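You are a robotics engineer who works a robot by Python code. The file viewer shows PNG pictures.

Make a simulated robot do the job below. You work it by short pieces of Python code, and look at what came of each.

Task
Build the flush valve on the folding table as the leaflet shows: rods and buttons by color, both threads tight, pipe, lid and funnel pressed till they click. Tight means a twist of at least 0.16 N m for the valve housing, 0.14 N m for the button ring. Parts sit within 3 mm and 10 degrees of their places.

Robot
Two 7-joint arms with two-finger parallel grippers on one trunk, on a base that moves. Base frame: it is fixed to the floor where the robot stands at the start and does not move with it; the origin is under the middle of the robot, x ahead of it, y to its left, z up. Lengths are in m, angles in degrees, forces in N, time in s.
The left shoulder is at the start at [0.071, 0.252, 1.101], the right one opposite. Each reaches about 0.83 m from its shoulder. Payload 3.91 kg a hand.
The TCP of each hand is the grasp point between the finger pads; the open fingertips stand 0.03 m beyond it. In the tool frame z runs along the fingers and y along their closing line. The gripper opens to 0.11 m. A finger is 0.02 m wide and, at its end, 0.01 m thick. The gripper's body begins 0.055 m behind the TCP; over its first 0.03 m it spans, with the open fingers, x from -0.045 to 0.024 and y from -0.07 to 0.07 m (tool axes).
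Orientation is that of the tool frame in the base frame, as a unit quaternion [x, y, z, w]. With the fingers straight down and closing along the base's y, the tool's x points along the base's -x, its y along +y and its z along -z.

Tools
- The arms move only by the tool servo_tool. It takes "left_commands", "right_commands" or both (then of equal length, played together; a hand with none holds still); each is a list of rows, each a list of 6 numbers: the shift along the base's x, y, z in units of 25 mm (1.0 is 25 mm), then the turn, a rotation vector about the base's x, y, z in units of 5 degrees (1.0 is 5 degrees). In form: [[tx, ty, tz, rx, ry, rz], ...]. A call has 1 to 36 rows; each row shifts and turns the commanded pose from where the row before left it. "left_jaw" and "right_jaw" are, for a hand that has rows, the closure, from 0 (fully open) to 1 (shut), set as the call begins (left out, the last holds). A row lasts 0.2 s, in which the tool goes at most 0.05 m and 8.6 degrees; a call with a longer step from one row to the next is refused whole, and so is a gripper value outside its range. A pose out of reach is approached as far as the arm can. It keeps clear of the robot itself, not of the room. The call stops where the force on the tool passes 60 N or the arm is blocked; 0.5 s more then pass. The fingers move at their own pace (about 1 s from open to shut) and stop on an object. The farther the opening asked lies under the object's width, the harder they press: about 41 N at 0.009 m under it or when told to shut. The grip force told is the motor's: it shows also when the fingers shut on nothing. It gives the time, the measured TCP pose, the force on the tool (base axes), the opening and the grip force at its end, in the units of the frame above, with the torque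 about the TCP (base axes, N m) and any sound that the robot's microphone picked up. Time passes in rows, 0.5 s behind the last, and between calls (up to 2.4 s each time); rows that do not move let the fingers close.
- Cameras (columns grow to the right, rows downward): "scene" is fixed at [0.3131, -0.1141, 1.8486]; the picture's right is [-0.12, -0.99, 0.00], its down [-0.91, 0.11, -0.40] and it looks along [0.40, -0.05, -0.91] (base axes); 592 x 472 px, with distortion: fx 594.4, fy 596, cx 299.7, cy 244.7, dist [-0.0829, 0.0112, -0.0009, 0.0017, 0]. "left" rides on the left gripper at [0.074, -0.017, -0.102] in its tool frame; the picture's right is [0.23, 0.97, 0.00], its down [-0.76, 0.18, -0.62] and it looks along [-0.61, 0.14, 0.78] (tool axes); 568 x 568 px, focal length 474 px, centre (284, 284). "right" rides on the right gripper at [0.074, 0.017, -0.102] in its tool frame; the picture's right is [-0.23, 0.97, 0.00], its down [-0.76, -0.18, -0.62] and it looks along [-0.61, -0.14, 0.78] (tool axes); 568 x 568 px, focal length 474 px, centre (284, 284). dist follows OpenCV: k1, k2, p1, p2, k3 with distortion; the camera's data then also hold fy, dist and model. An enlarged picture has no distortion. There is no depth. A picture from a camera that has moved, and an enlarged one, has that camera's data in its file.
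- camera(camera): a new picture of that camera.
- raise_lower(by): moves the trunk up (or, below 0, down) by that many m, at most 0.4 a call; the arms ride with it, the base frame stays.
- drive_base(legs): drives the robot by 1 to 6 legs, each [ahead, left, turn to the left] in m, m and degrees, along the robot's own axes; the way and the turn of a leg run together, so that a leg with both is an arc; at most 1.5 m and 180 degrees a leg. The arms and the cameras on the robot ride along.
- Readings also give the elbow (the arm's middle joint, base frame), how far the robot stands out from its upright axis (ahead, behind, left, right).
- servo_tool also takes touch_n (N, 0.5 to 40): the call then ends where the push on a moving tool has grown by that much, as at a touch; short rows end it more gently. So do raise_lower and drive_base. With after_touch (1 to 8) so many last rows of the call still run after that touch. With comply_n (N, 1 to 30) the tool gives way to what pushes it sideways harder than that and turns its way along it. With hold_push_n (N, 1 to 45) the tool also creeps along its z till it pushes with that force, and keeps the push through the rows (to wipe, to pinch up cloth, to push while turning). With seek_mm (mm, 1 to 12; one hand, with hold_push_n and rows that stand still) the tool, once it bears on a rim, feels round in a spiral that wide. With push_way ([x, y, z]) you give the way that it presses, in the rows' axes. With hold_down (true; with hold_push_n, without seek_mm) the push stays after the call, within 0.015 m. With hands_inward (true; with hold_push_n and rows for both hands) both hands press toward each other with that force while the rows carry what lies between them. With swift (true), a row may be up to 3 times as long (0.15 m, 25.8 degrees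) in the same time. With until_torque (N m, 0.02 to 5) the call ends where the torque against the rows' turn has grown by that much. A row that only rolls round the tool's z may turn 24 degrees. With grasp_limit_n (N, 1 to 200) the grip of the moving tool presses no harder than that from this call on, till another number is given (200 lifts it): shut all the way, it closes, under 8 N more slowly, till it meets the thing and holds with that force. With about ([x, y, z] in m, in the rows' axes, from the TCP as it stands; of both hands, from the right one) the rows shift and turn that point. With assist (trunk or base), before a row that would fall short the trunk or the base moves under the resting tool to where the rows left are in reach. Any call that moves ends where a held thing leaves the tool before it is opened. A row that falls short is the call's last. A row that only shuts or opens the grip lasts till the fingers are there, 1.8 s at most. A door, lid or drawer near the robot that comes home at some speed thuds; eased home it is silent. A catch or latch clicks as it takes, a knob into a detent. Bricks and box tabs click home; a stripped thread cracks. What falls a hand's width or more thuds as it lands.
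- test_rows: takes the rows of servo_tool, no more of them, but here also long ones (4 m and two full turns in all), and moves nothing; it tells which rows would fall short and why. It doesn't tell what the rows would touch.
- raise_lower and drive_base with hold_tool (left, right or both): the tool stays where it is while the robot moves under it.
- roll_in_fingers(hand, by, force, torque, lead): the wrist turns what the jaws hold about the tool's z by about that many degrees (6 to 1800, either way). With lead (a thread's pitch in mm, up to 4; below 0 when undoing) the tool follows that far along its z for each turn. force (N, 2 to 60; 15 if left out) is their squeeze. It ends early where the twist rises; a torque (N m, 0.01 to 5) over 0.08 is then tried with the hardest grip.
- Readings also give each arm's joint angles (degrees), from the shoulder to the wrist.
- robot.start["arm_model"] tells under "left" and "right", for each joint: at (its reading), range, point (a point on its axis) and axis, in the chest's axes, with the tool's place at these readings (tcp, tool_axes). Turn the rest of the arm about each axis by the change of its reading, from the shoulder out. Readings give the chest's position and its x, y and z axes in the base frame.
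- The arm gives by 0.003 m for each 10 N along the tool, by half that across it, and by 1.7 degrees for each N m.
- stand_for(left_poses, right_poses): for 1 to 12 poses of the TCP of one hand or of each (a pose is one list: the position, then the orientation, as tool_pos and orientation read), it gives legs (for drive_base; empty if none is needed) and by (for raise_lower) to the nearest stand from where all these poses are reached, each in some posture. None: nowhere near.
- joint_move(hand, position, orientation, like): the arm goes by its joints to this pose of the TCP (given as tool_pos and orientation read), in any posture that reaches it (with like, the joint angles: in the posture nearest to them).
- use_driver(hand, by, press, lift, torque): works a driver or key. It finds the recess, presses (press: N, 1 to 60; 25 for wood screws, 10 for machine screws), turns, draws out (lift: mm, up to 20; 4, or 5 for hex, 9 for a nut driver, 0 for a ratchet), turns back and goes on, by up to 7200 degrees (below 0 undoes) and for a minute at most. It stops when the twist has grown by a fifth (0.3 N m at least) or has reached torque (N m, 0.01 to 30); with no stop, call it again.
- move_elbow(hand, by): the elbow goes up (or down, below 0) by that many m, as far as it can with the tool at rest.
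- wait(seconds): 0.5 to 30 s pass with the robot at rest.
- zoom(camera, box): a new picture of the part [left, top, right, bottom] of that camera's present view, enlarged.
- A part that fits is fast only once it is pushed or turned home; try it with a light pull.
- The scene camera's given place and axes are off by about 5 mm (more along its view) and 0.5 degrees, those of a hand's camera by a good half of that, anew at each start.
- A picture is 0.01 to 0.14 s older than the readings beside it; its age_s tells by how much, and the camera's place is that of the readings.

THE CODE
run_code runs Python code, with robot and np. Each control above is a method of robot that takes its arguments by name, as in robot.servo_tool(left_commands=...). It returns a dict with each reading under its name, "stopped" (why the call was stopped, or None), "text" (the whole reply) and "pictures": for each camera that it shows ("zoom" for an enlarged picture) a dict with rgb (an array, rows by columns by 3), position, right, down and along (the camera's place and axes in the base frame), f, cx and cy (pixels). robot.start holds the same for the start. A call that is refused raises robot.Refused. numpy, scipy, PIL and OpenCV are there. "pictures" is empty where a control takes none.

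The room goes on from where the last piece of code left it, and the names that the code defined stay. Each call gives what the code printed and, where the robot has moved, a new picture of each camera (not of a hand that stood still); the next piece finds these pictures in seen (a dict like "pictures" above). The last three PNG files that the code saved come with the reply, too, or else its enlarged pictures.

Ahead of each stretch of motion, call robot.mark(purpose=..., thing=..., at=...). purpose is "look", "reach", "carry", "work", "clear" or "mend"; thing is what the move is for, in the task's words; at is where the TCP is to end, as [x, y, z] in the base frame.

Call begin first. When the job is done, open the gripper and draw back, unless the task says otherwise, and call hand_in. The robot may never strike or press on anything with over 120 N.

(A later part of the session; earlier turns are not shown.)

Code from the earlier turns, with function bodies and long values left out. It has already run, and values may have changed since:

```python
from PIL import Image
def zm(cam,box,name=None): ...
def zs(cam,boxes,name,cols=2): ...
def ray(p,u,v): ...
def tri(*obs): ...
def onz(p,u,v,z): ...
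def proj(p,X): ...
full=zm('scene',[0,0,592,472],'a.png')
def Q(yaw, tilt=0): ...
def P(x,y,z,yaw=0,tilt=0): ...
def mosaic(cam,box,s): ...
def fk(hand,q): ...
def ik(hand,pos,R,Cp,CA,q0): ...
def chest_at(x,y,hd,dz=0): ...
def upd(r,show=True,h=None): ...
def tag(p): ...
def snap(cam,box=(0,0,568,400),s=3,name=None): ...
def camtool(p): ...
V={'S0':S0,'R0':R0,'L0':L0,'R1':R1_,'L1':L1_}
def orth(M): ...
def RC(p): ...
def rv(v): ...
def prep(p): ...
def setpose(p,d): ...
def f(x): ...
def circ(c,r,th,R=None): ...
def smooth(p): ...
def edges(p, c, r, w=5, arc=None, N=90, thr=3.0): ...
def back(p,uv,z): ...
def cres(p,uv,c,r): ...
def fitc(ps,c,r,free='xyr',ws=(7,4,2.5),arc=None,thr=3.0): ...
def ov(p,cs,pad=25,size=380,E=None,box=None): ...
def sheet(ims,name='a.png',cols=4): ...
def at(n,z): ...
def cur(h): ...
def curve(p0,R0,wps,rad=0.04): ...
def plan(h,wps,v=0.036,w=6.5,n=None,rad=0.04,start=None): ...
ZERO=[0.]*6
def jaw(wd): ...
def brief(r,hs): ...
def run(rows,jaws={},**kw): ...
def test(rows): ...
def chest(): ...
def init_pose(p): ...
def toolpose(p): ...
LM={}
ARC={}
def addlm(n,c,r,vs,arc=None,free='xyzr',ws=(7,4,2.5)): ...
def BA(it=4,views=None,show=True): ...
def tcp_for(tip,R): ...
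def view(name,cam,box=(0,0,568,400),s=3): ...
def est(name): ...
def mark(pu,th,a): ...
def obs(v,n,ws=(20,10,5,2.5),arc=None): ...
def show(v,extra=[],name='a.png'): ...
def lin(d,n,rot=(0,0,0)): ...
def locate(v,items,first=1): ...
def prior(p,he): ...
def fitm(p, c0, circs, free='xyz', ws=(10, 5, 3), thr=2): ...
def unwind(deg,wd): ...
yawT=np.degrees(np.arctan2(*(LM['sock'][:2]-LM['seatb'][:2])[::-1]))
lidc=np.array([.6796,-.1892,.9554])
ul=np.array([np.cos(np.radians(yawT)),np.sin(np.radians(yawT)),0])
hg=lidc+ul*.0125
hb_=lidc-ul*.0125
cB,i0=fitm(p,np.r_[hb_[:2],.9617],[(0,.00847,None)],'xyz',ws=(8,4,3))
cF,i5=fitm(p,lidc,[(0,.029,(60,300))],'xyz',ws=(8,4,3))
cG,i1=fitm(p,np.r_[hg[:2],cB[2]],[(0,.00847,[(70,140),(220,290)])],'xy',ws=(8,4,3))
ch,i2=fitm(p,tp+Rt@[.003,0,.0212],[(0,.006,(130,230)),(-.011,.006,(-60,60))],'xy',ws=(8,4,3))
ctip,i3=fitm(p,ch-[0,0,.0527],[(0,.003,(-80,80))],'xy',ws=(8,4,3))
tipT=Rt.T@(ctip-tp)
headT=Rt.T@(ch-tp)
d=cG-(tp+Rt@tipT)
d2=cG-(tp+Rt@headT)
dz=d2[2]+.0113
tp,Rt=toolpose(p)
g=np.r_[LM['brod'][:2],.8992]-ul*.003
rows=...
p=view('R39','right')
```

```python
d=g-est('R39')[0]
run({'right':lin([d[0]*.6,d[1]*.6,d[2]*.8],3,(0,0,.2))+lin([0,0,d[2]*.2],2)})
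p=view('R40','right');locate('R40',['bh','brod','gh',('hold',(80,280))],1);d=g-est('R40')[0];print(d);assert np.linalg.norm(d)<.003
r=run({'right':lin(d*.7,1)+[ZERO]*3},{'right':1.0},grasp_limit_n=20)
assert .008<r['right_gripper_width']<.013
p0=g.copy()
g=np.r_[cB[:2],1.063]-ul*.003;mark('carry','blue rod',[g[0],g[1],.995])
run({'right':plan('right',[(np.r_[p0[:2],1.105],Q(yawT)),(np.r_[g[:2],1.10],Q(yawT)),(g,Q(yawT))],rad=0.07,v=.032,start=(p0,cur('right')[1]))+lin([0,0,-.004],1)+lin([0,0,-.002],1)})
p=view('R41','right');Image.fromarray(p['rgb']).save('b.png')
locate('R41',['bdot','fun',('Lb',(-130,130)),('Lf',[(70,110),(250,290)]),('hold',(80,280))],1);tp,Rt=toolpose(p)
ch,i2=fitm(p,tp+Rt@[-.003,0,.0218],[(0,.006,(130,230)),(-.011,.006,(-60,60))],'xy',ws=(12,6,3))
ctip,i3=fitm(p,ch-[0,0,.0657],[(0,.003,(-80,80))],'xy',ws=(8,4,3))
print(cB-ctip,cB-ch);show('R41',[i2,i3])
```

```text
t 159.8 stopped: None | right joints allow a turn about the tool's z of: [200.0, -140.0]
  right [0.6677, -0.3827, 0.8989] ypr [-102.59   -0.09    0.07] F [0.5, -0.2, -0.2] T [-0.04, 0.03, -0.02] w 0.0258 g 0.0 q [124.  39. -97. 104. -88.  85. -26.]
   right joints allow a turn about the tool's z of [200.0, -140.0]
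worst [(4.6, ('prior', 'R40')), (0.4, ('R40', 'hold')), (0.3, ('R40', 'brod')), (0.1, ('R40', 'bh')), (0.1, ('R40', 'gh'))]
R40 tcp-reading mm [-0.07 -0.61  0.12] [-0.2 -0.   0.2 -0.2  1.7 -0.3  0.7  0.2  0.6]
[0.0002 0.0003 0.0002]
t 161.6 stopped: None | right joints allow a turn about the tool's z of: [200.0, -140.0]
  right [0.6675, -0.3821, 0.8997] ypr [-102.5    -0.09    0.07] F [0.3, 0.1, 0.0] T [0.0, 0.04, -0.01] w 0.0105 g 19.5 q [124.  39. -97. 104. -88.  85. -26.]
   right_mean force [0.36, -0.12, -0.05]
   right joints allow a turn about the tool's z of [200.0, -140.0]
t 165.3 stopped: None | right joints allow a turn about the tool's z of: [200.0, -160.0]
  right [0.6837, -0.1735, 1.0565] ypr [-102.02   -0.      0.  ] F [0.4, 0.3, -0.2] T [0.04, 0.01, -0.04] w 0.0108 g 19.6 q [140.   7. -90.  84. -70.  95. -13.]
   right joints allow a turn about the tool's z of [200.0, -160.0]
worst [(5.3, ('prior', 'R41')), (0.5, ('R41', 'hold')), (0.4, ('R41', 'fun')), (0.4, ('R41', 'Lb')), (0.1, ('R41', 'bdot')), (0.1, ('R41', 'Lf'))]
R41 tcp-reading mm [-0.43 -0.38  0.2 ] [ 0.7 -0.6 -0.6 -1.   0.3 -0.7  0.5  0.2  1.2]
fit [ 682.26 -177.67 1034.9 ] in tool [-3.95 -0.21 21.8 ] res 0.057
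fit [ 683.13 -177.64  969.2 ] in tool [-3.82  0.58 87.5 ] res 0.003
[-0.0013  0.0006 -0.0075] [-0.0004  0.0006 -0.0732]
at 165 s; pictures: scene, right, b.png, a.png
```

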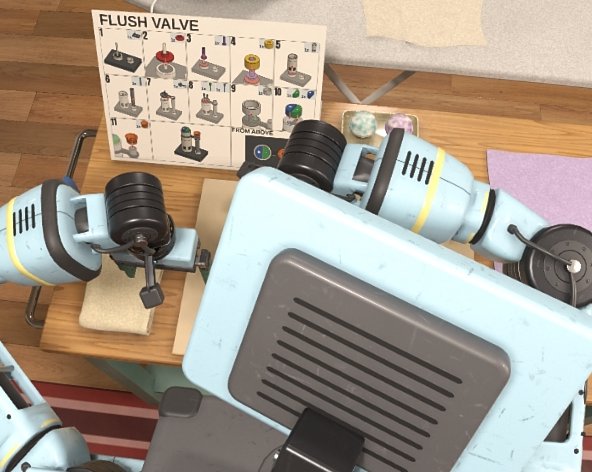

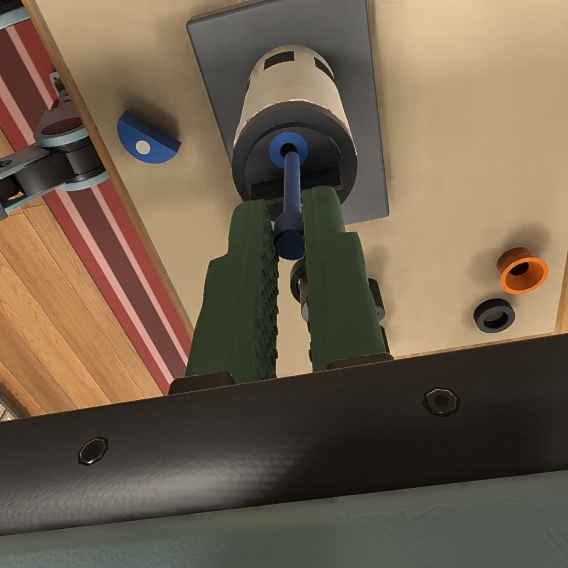

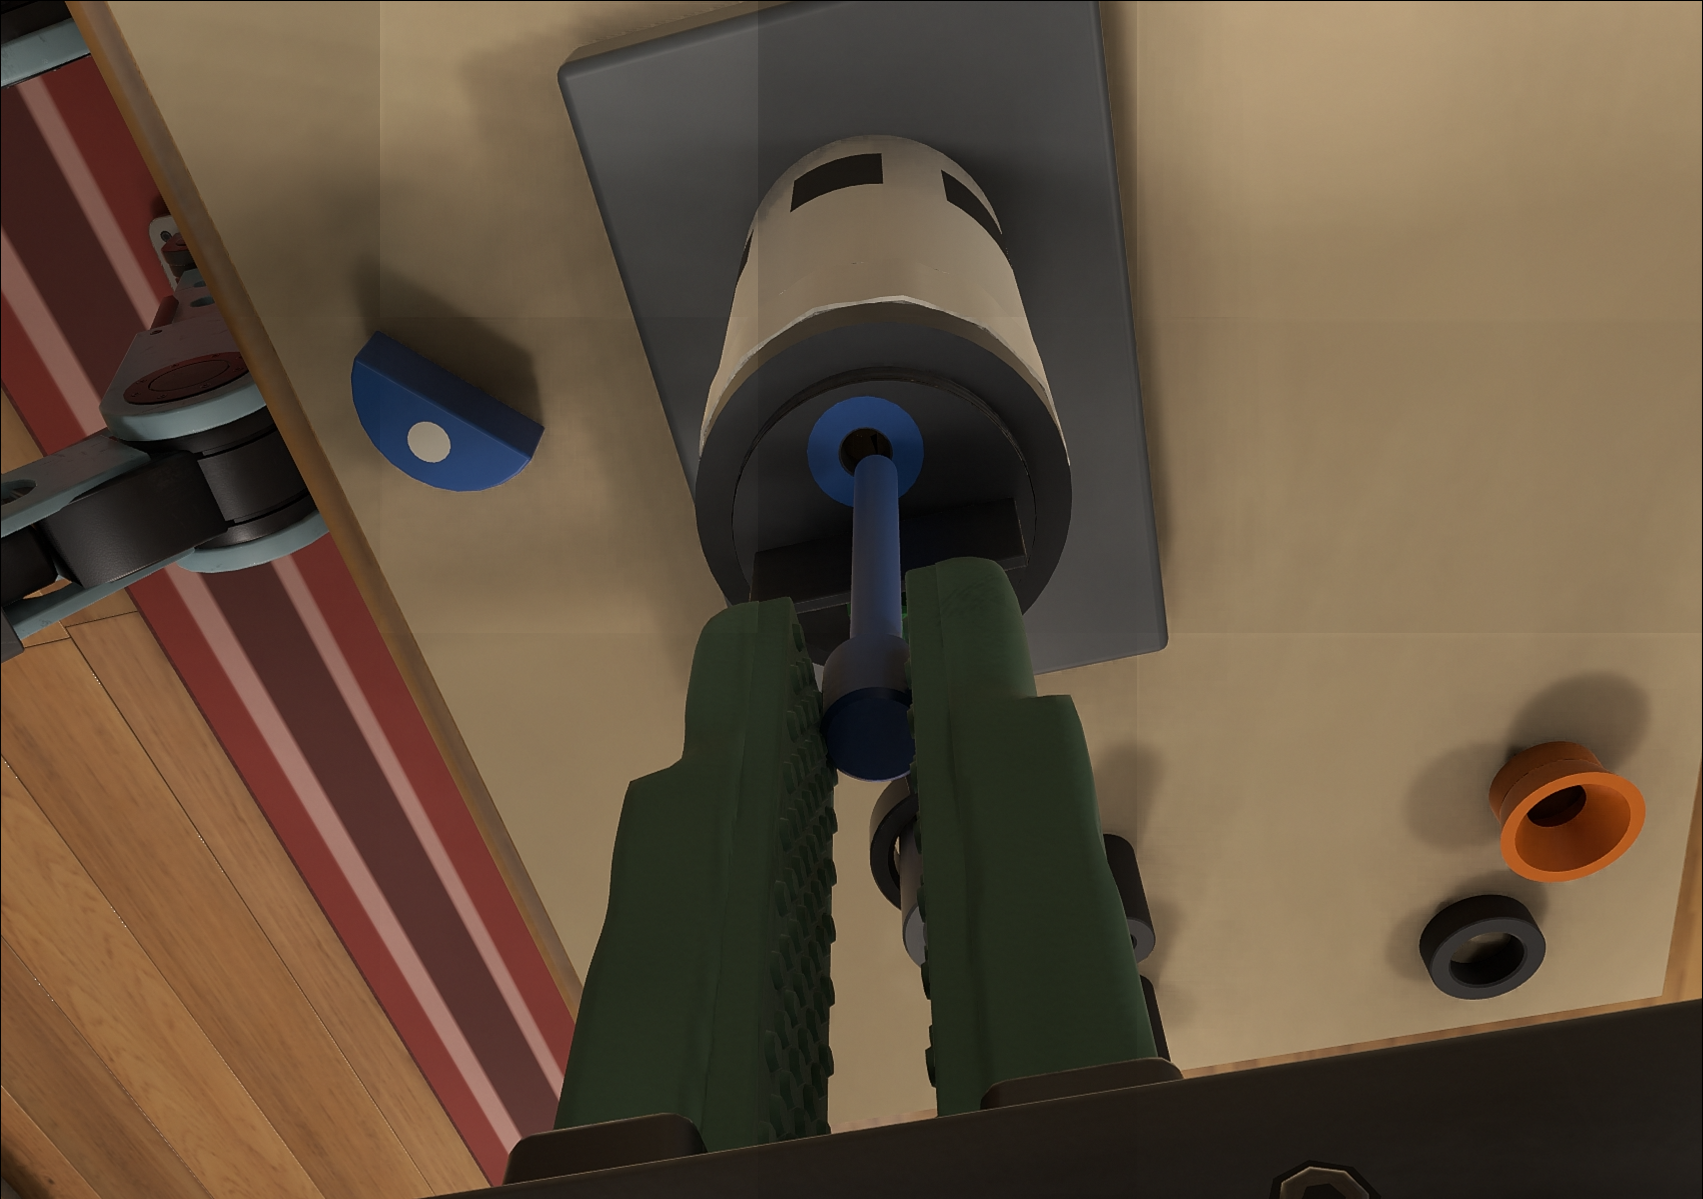

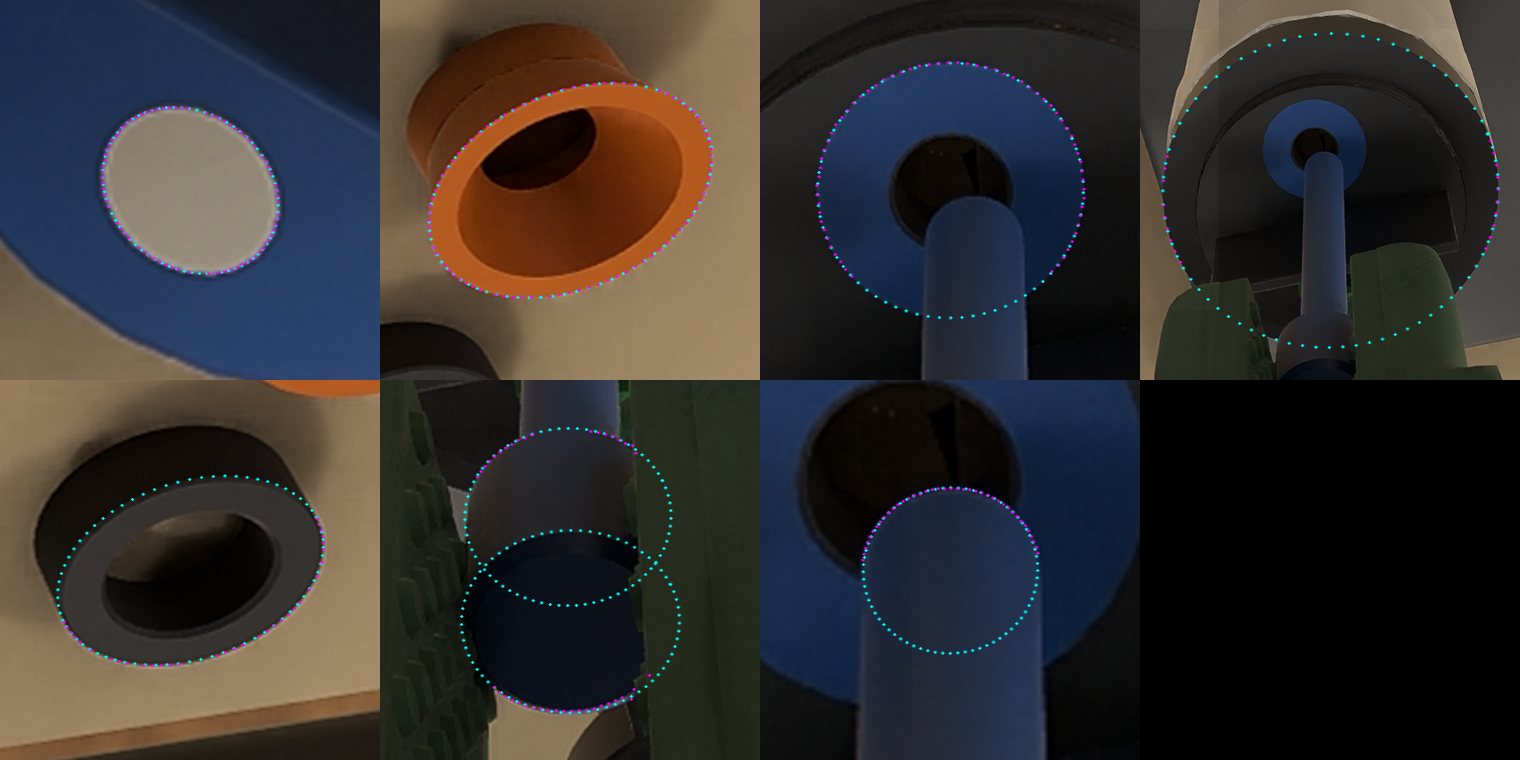

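```python
tipT=Rt.T@(ctip-tp);headT=Rt.T@(ch-tp);d=cB-ctip;d2=cB-ch;dz=d2[2]+.0113
r=run({'right':lin([d[0]*.9,d[1]*.9,-.004],2)+lin([0,0,-.009],4)+lin([d2[0]-d[0],d2[1]-d[1],-.044],9)+lin([0,0,dz+.057],3)+[ZERO]*2},touch_n=4,comply_n=1.5)
p=view('R42','right');locate('R42',['bdot','fun',('Lf',[(60,110),(250,300)]),'hb'],1);tp,Rt=toolpose(p);print(tp+Rt@headT-cB,tp+Rt@tipT-cB)
Image.fromarray(p['rgb'][250:950,500:1250]).save('b.png')
```

```text
t 169.5 stopped: None | right joints allow a turn about the tool's z of: [210.0, -160.0]
  right [0.6826, -0.1728, 0.9948] ypr [-102.02   -0.      0.  ] F [-0.4, -0.6, 0.4] T [-0.02, 0.05, 0.0] w 0.0108 g 19.6 q [135.   8. -93.  88. -75.  89. -11.]
   right_mean force [0.02, -0.16, 0.49]
   right joints allow a turn about the tool's z of [210.0, -160.0]
worst [(3.5, ('prior', 'R42')), (1.1, ('R42', 'hb')), (0.3, ('R42', 'bdot')), (0.2, ('R42', 'Lf')), (0.1, ('R42', 'fun'))]
R42 tcp-reading mm [ 0.38 -0.1   0.23] [ 0.2 -0.5 -0.7  0.2  0.8 -1.   0.1 -0.4  0.7]
[0.0001 0.0003 0.0115] [ 0.001   0.0003 -0.0542]
at 170 s; pictures: scene, right, b.png
```

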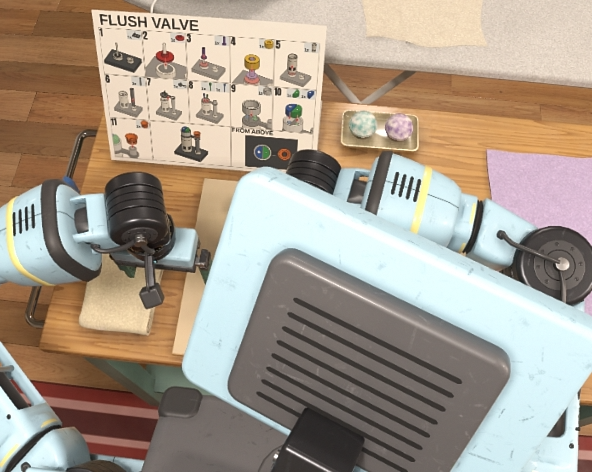

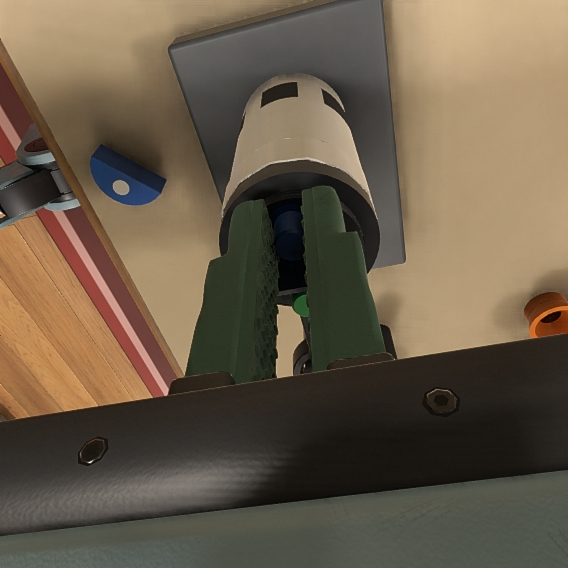

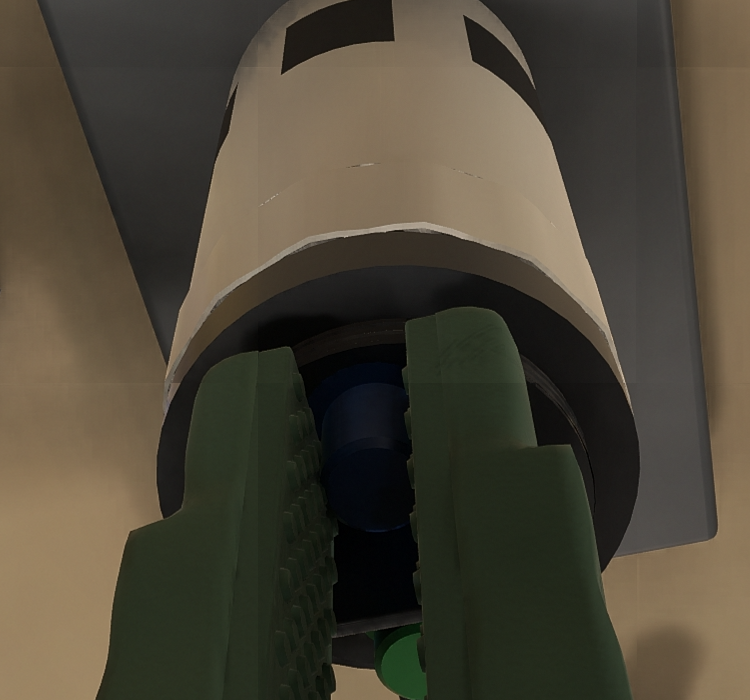

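```python
mark('clear','blue rod',[tp[0],tp[1],1.04])
run({'right':[ZERO]},{'right':jaw(.054)})
g=np.r_[LM['fun'][:2],.885];mark('reach','funnel',g)
rows=plan('right',[(np.r_[tp[:2],1.06],Q(yawT)),(np.r_[g[:2]+[-.01,.02],1.02],Q(yawT)),(g+[0,0,.004],Q(yawT))],rad=0.05,v=.034,start=est('R42'))
run({'right':rows+lin([0,0,-.004],2)})
p=view('R43','right');Image.fromarray(p['rgb']).save('b.png')
# leaflet plane
lz=zm('scene',[225,122,320,180])
print('leaflet corner',tri((lz,1122-592,875-476),(V['R13'],230,925)))
print('box corner',tri((lz,1035-592,836-476),(V['R13'],329,1046)))
print('frame corner',tri((lz,1093-592,852-476),(V['R13'],246,977)))
Image.fromarray(lz['rgb']).save('c.png')
q=V['L2'];E=edges(q,LM['ring'][:3],LM['ring'][3],5,N=360);W=back(q,E,LM['ring'][2])-LM['ring'][:3];th=np.arctan2(W[:,1],W[:,0]);rr=np.linalg.norm(W,axis=1)
for n in(12,14,16,18,20): z=np.mean((rr-rr.mean())*np.exp(1j*n*th));print(n,abs(z)*2000,np.degrees(np.angle(z))/n)
print(LM['ring'],LM['gdot'],LM['bdot'])
```

```text
t 170.3 stopped: None | right joints allow a turn about the tool's z of: [210.0, -160.0]
  right [0.6826, -0.1728, 0.9948] ypr [-102.02   -0.      0.  ] F [-0.6, 1.3, 0.4] T [-0.01, 0.02, -0.03] w 0.0538 g 0.0 q [135.   8. -93.  88. -75.  89. -11.]
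   right_mean force [-0.21, -0.03, 0.0]
   right joints allow a turn about the tool's z of [210.0, -160.0]
t 174.0 stopped: None | right joints allow a turn about the tool's z of: [220.0, -120.0]
  right [0.7979, -0.4158, 0.8846] ypr [-102.02   -0.09    0.07] F [-0.7, 0.2, 0.1] T [0.03, 0.01, 0.01] w 0.0538 g 0.1 q [121.  23. -98.  63. -86.  84. -51.]
   right joints allow a turn about the tool's z of [220.0, -120.0]
leaflet corner (array([ 0.9342, -0.2158,  0.7809]), [6.0, 6.0])
box corner (array([ 0.935 , -0.1824,  0.8074]), [1.3, 1.3])
frame corner (array([ 0.9368, -0.2059,  0.7935]), [5.7, 5.7])
12 0.028658082411922976 7.386695883241431
14 0.005476041175993107 -10.674298251933598
16 0.26888764826825373 5.434331861862162
18 0.012194162770901733 9.463829169893764
20 0.01840532523964643 -7.615374642294126
[ 0.7859 -0.0588  0.8379  0.0284] [ 0.8635 -0.0667  0.8314  0.0029] [ 0.5665 -0.1789  0.8318  0.0051]
at 174 s; pictures: scene, right, b.png, c.png
```

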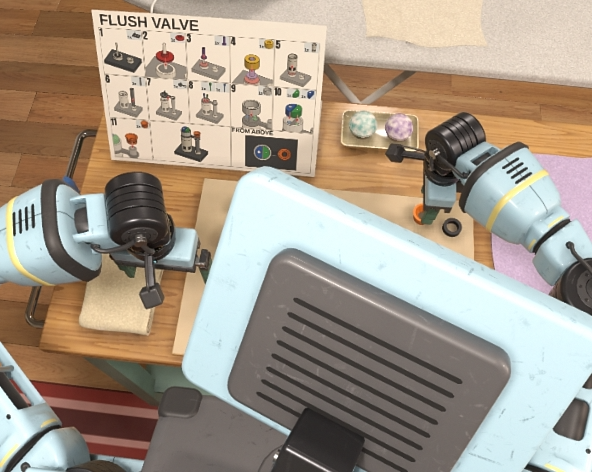

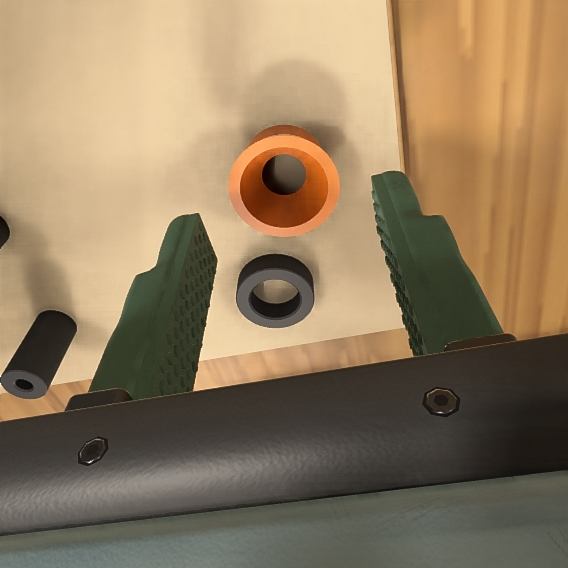

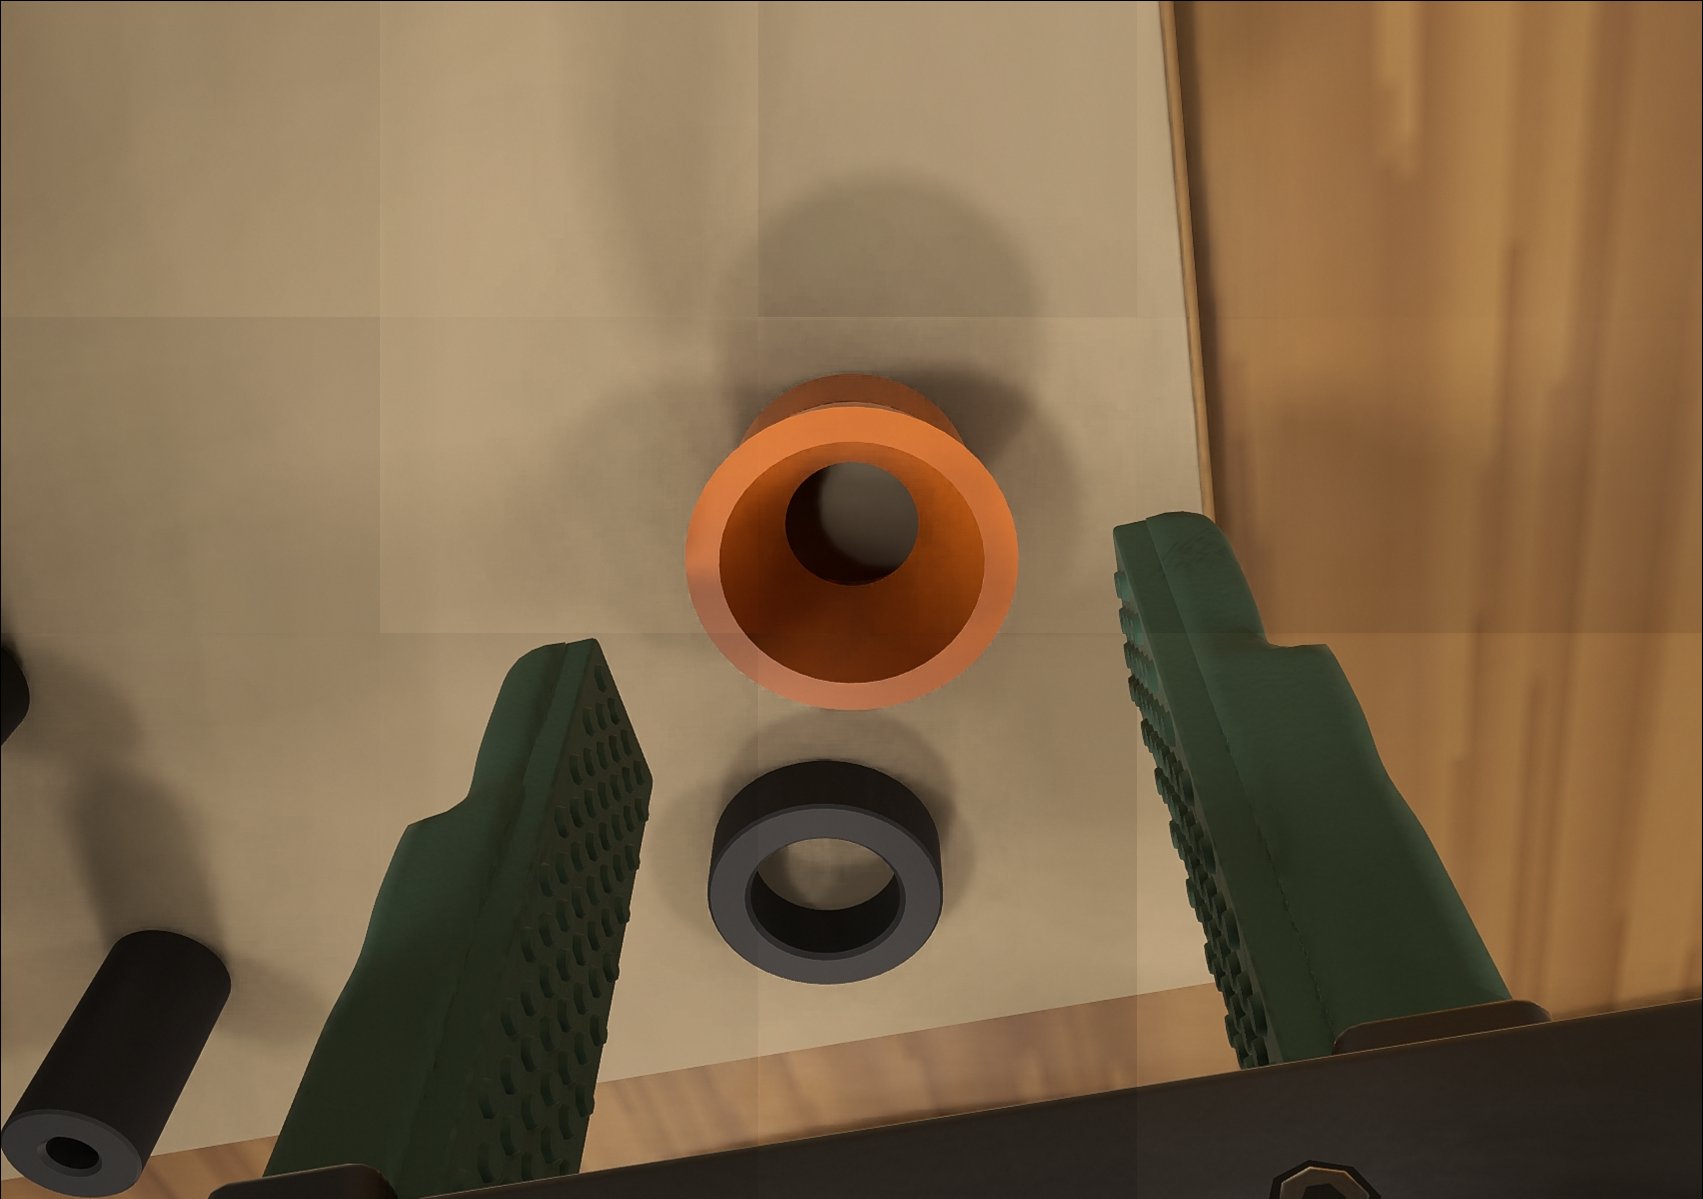

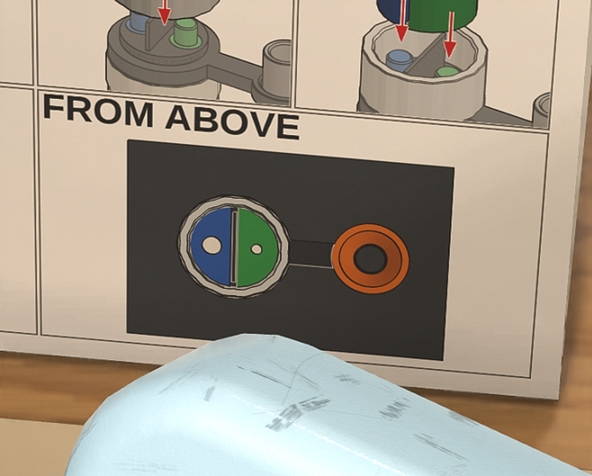

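```python
locate('R43',['fun',('hold',(80,280)),'gh'],1)
c1=tri((lz,559,399),(V['R13'],230,925));print(c1,tri((lz,530,377),(V['R13'],246,977)))
bl=onz(full,117,163,c1[0][2]);br=onz(full,315,178,c1[0][2]);print(bl,br,np.linalg.norm(bl-br))
for z in(.85,.9,.95,1.0): a,b=onz(full,97,14,z),onz(full,327,31,z);print(z,a,b,np.linalg.norm(a-b))
g=np.r_[LM['ring'][:2],.850];mark('reach','button ring',g)
rows=plan('left',[(np.r_[g[:2]+[-.01,.01],.96],Q(62)),(np.r_[g[:2],.894],Q(84.2))],rad=0.05,w=7.5)+lin([0,0,-.004],2)
test({'left':rows})
run({'left':rows},{'left':jaw(.072)})
p=view('L3','left');Image.fromarray(p['rgb']).save('b.png')
```

```text
worst [(4.6, ('prior', 'R43')), (0.8, ('R43', 'hold')), (0.6, ('R43', 'fun')), (0.6, ('R43', 'gh'))]
R43 tcp-reading mm [ 0.32 -0.93  0.87] [ 0.5  0.3 -0.5 -0.5 -0.5 -0.1  0.1  0.8  0.5]
(array([ 0.925 , -0.2203,  0.7918]), [1.8, 1.8]) (array([ 0.927 , -0.2105,  0.8044]), [1.6, 1.6])
[1.0141 0.1992 0.7918] [ 0.9266 -0.2182  0.7918] 0.4265057491323869
0.85 [1.3863 0.2316 0.85  ] [ 1.2719 -0.2894  0.85  ] 0.5334443206016177
0.9 [1.3326 0.2143 0.9   ] [ 1.2239 -0.2807  0.9   ] 0.5067347111182602
0.95 [1.2788 0.197  0.95  ] [ 1.1759 -0.2719  0.95  ] 0.4800251016349026
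1.0 [1.2251 0.1797 1.    ] [ 1.1279 -0.2631  1.    ] 0.453315492151545
every row is in reach
t 177.7 stopped: None | left joints allow a turn about the tool's z of: [140.0, -190.0]
  left [0.7872, -0.0595, 0.8891] ypr [84.09  0.08  0.09] F [-0.3, -0.3, -0.2] T [0.01, -0.01, -0.01] w 0.0723 g 0.1 q [119.  33. -92.  91. -91.  88. -25.]
   left joints allow a turn about the tool's z of [140.0, -190.0]
at 178 s; pictures: scene, left, b.png
```

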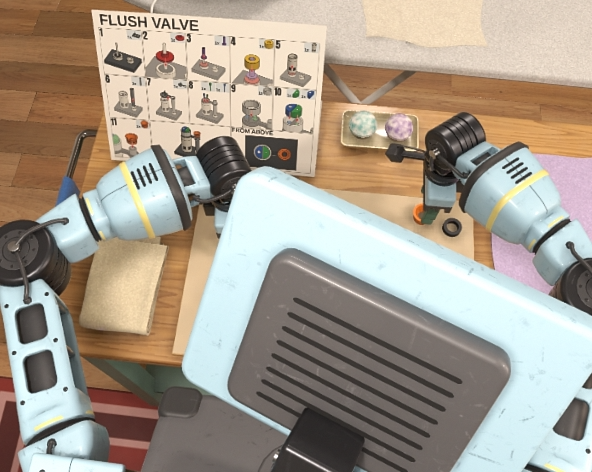

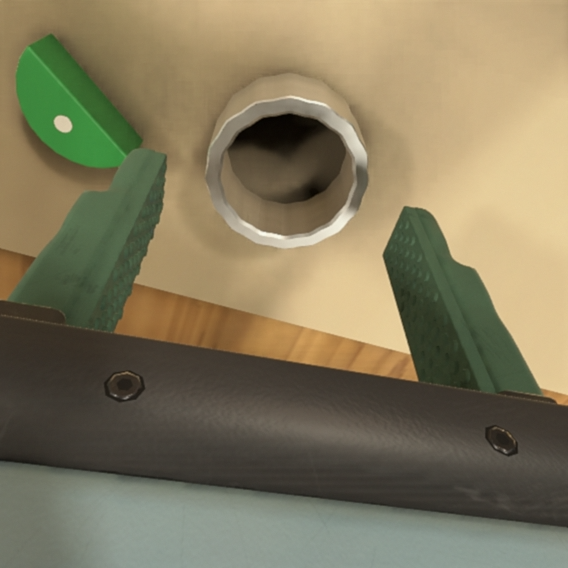

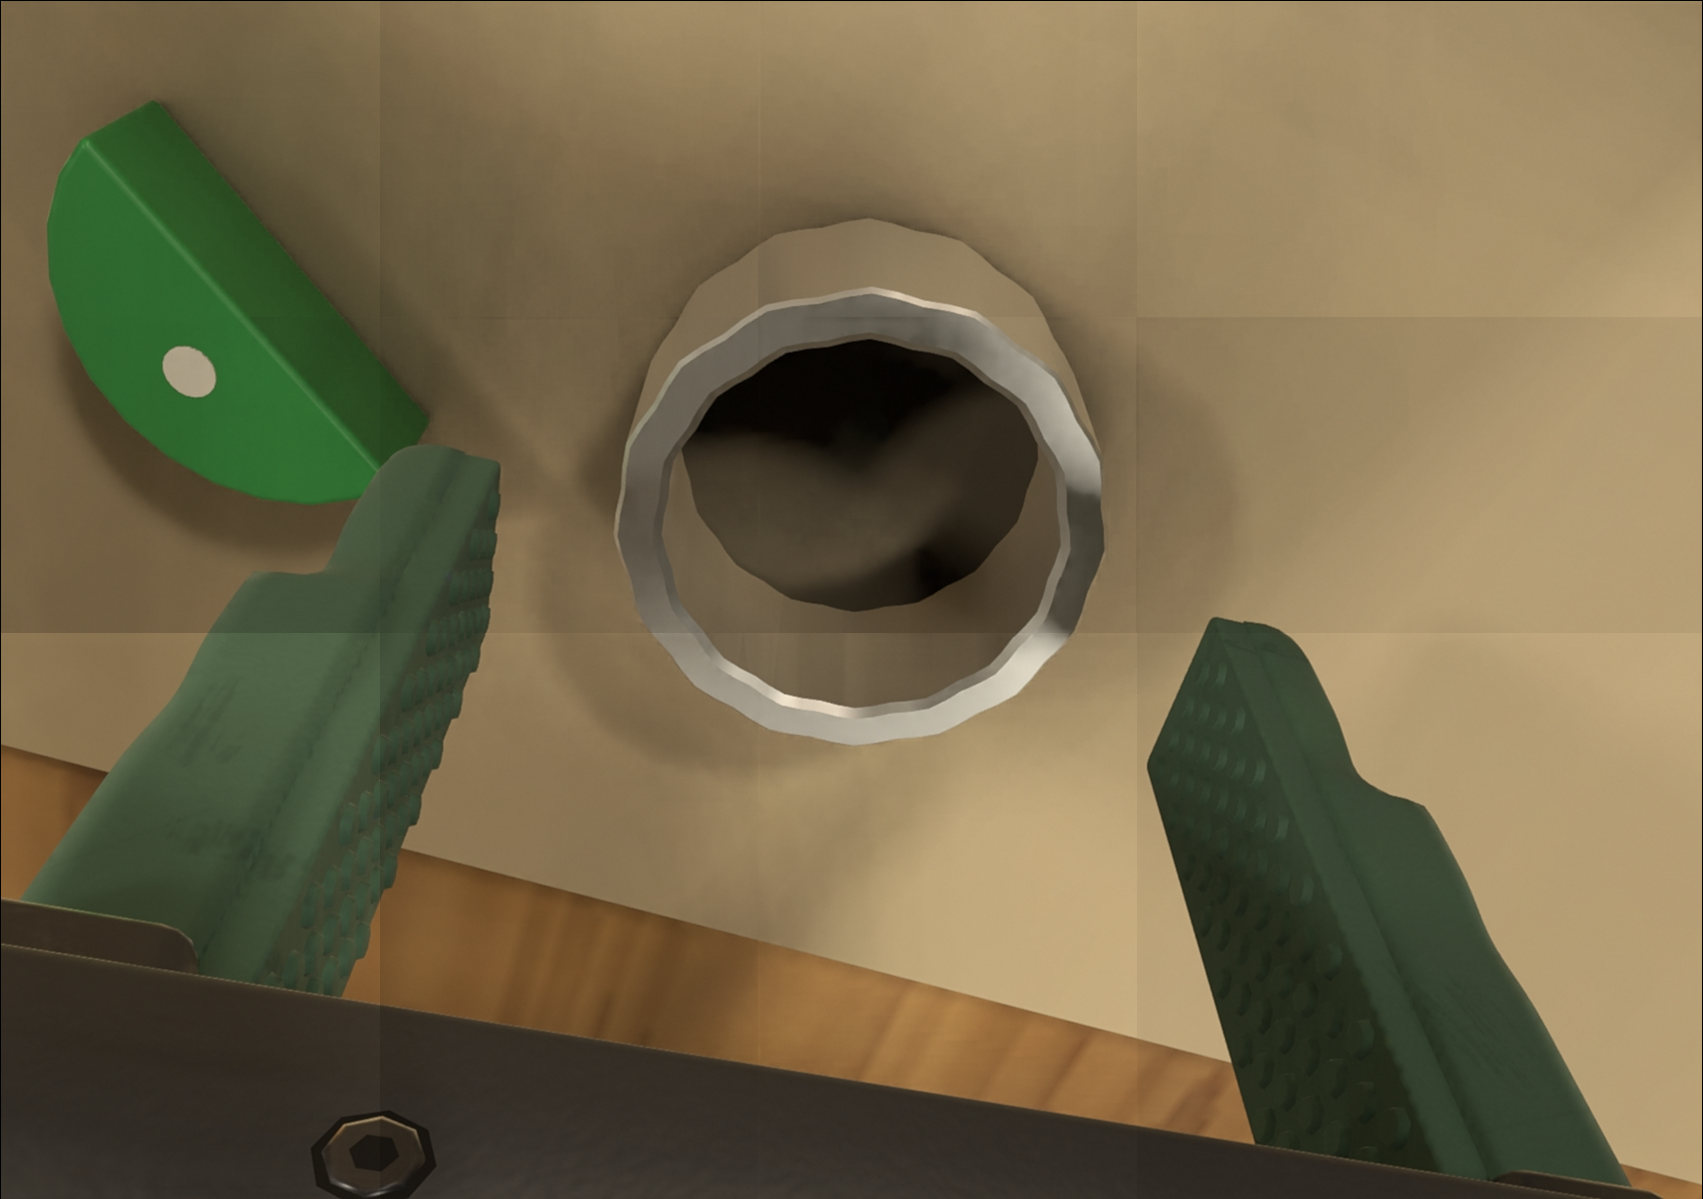

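```python
locate('L3',['gdot','ring'],1);BA();print(LM['ring'],LM['gdot'])
c,r,E,e=fitc(p,LM['ring'][:3]-[0,0,.0008],.023,'r',ws=(8,5,4),arc=(-70,70));print(c,r,e)
c,r,E,e=fitc(p,np.r_[LM['ring'][:2],.8115],LM['ring'][3],'z',ws=(8,5,4),arc=(-60,60));print(c,r,e)
g=np.r_[LM['ring'][:2],.850];d=g-est('L3')[0];print(d)
run({'left':lin([d[0]*.7,d[1]*.7,d[2]*.85],4)+lin([0,0,d[2]*.15],2)},{'left':jaw(.068)})
p=view('L4','left');locate('L4',['gdot','ring'],1);d=g-est('L4')[0];print(d);show('L4')
```

```text
worst [(6.1, ('prior', 'L3')), (4.9, ('L3', 'ring')), (0.5, ('L3', 'gdot'))]
L3 tcp-reading mm [ 0.53 -0.6   0.98] [ 0.6 -0.5 -0.1  0.7 -1.  -0.9 -0.8  0.2  0.1]
worst [(11.6, ('fg', 0)), (10.5, ('prior', 'R15')), (9.8, ('prior', 'R29')), (8.7, ('prior', 'R18')), (7.9, ('prior', 'R33')), (7.7, ('prior', 'R38')), (7.5, ('prior', 'R7')), (7.3, ('prior', 'R6'))]
HE {'right': array([ 3.68, -0.39, -1.4 ,  0.02,  0.18,  0.27]), 'left': array([-2.52,  0.27,  0.95, -0.07,  0.24, -0.19])} [ 9.6719 55.5095 29.9549]
R39 tcp-reading mm [0.9  0.44 1.37] [-0.  -0.1 -0.7 -0.   0.4 -0.  -0.  -0.5  1.1]
R40 tcp-reading mm [-0.11 -0.67  0.06] [-0.3 -0.1  0.1 -0.3  1.6 -0.3  0.6  0.1  0.4]
R41 tcp-reading mm [-0.31 -0.4   0.29] [ 0.7 -0.4 -0.8 -0.9  0.3 -0.6  0.4  0.5  1. ]
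R42 tcp-reading mm [ 0.46 -0.08  0.35] [ 0.3 -0.2 -0.8  0.3  0.8 -0.9  0.1 -0.2  0.6]
R43 tcp-reading mm [ 0.24 -0.9   0.88] [ 0.1 -0.  -0.6 -0.6 -0.5 -0.1 -0.2  0.5  0.4]
L3 tcp-reading mm [ 0.4  -0.43  0.89] [ 0.7 -0.5 -0.1  0.5 -0.8 -1.  -0.8  0.3  0.1]
[ 0.7858 -0.0587  0.8379  0.0283] [ 0.8633 -0.0666  0.8314  0.0029]
[ 0.7858 -0.0587  0.8371] 0.023061082774530756 0.1377113976636611
[ 0.7858 -0.0587  0.8103] 0.02833967015524113 0.16126596605470395
[-0.0018  0.0012 -0.04  ]
t 179.2 stopped: None | left joints allow a turn about the tool's z of: [140.0, -200.0]
  left [0.7838, -0.0596, 0.8488] ypr [84.08  0.15  0.17] F [-0.4, -0.5, -0.3] T [0.0, 0.01, 0.01] w 0.0682 g 0.2 q [115.  33. -94.  91. -94.  84. -25.]
   left joints allow a turn about the tool's z of [140.0, -200.0]
worst [(10.3, ('prior', 'L4')), (8.2, ('L4', 'ring')), (0.3, ('L4', 'gdot'))]
L4 tcp-reading mm [ 1.18  0.5  -0.07] [ 0.5 -0.3 -0.  -1.7 -1.3 -1.5 -0.4  0.3  0.5]
[0.0008 0.0004 0.0013]
at 179 s; pictures: scene, left, a.png
```

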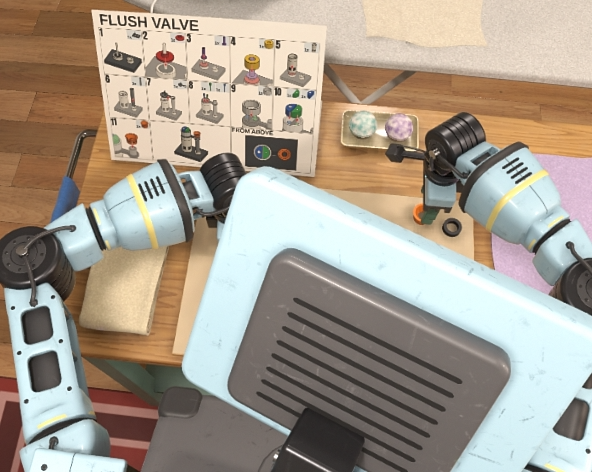

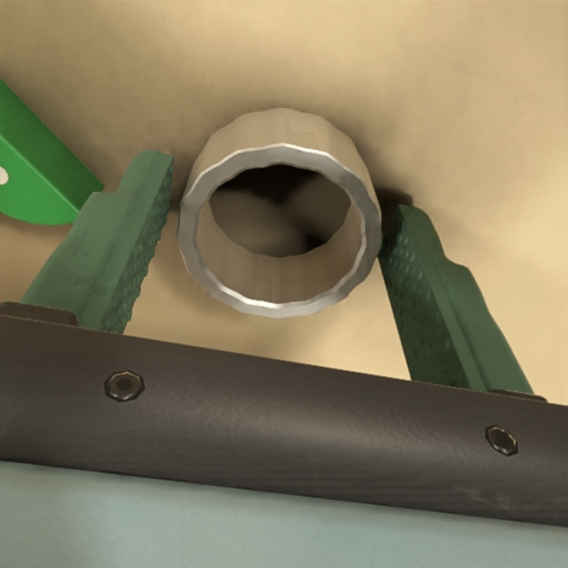

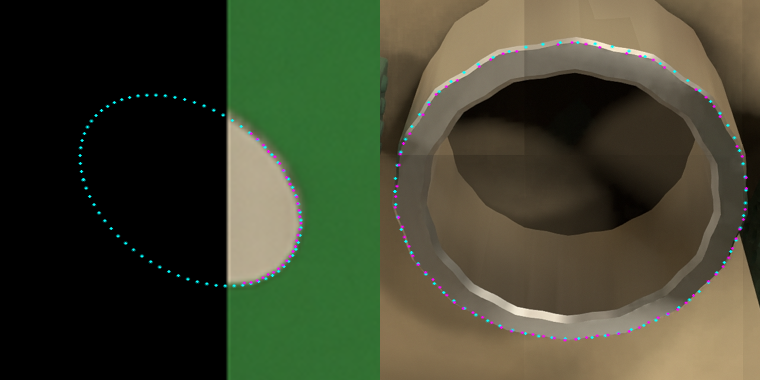

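```python
r=run({'left':lin(d*.8,1)+[ZERO]*3},{'left':1.0},grasp_limit_n=20)
assert .052<r['left_gripper_width']<.059
p=view('L5','left');p0=g.copy();print(LM['Lf'])
g=np.r_[LM['Lf'][:2],1.034];mark('carry','button ring',[g[0],g[1],.999])
rows=plan('left',[(np.r_[p0[:2]+[-.015,-.015],1.055],Q(140)),(g+[0,0,.016],Q(190)),(g,Q(195))],rad=0.05,v=.032,w=7.5,start=(p0,cur('left')[1]))+lin([0,0,-.004],1)+lin([0,0,-.002],1)
test({'left':rows});run({'left':rows})
p=view('L6','left');Image.fromarray(p['rgb']).save('b.png')
```

```text
t 180.1 stopped: None | left joints allow a turn about the tool's z of: [140.0, -200.0]
  left [0.7857, -0.0593, 0.8497] ypr [84.08  0.15  0.17] F [0.0, 0.6, -0.8] T [0.01, -0.01, 0.01] w 0.0573 g 17.8 q [116.  33. -94.  91. -94.  84. -25.]
   left_mean force [-0.02, -0.4, -0.04]
   left joints allow a turn about the tool's z of [140.0, -200.0]
[ 0.6793 -0.1892  0.9555  0.029 ]
every row is in reach
t 184.6 stopped: None | left joints allow a turn about the tool's z of: [280.0, -70.0]
  left [0.6781, -0.1904, 1.0283] ypr [-165.18   -0.27   -0.31] F [0.4, 0.2, 0.0] T [0.02, -0.03, 0.0] w 0.0573 g 17.0 q [137.  14. -90.  93. -74.  94. 106.]
   left joints allow a turn about the tool's z of [280.0, -70.0]
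at 185 s; pictures: scene, left, b.png
```

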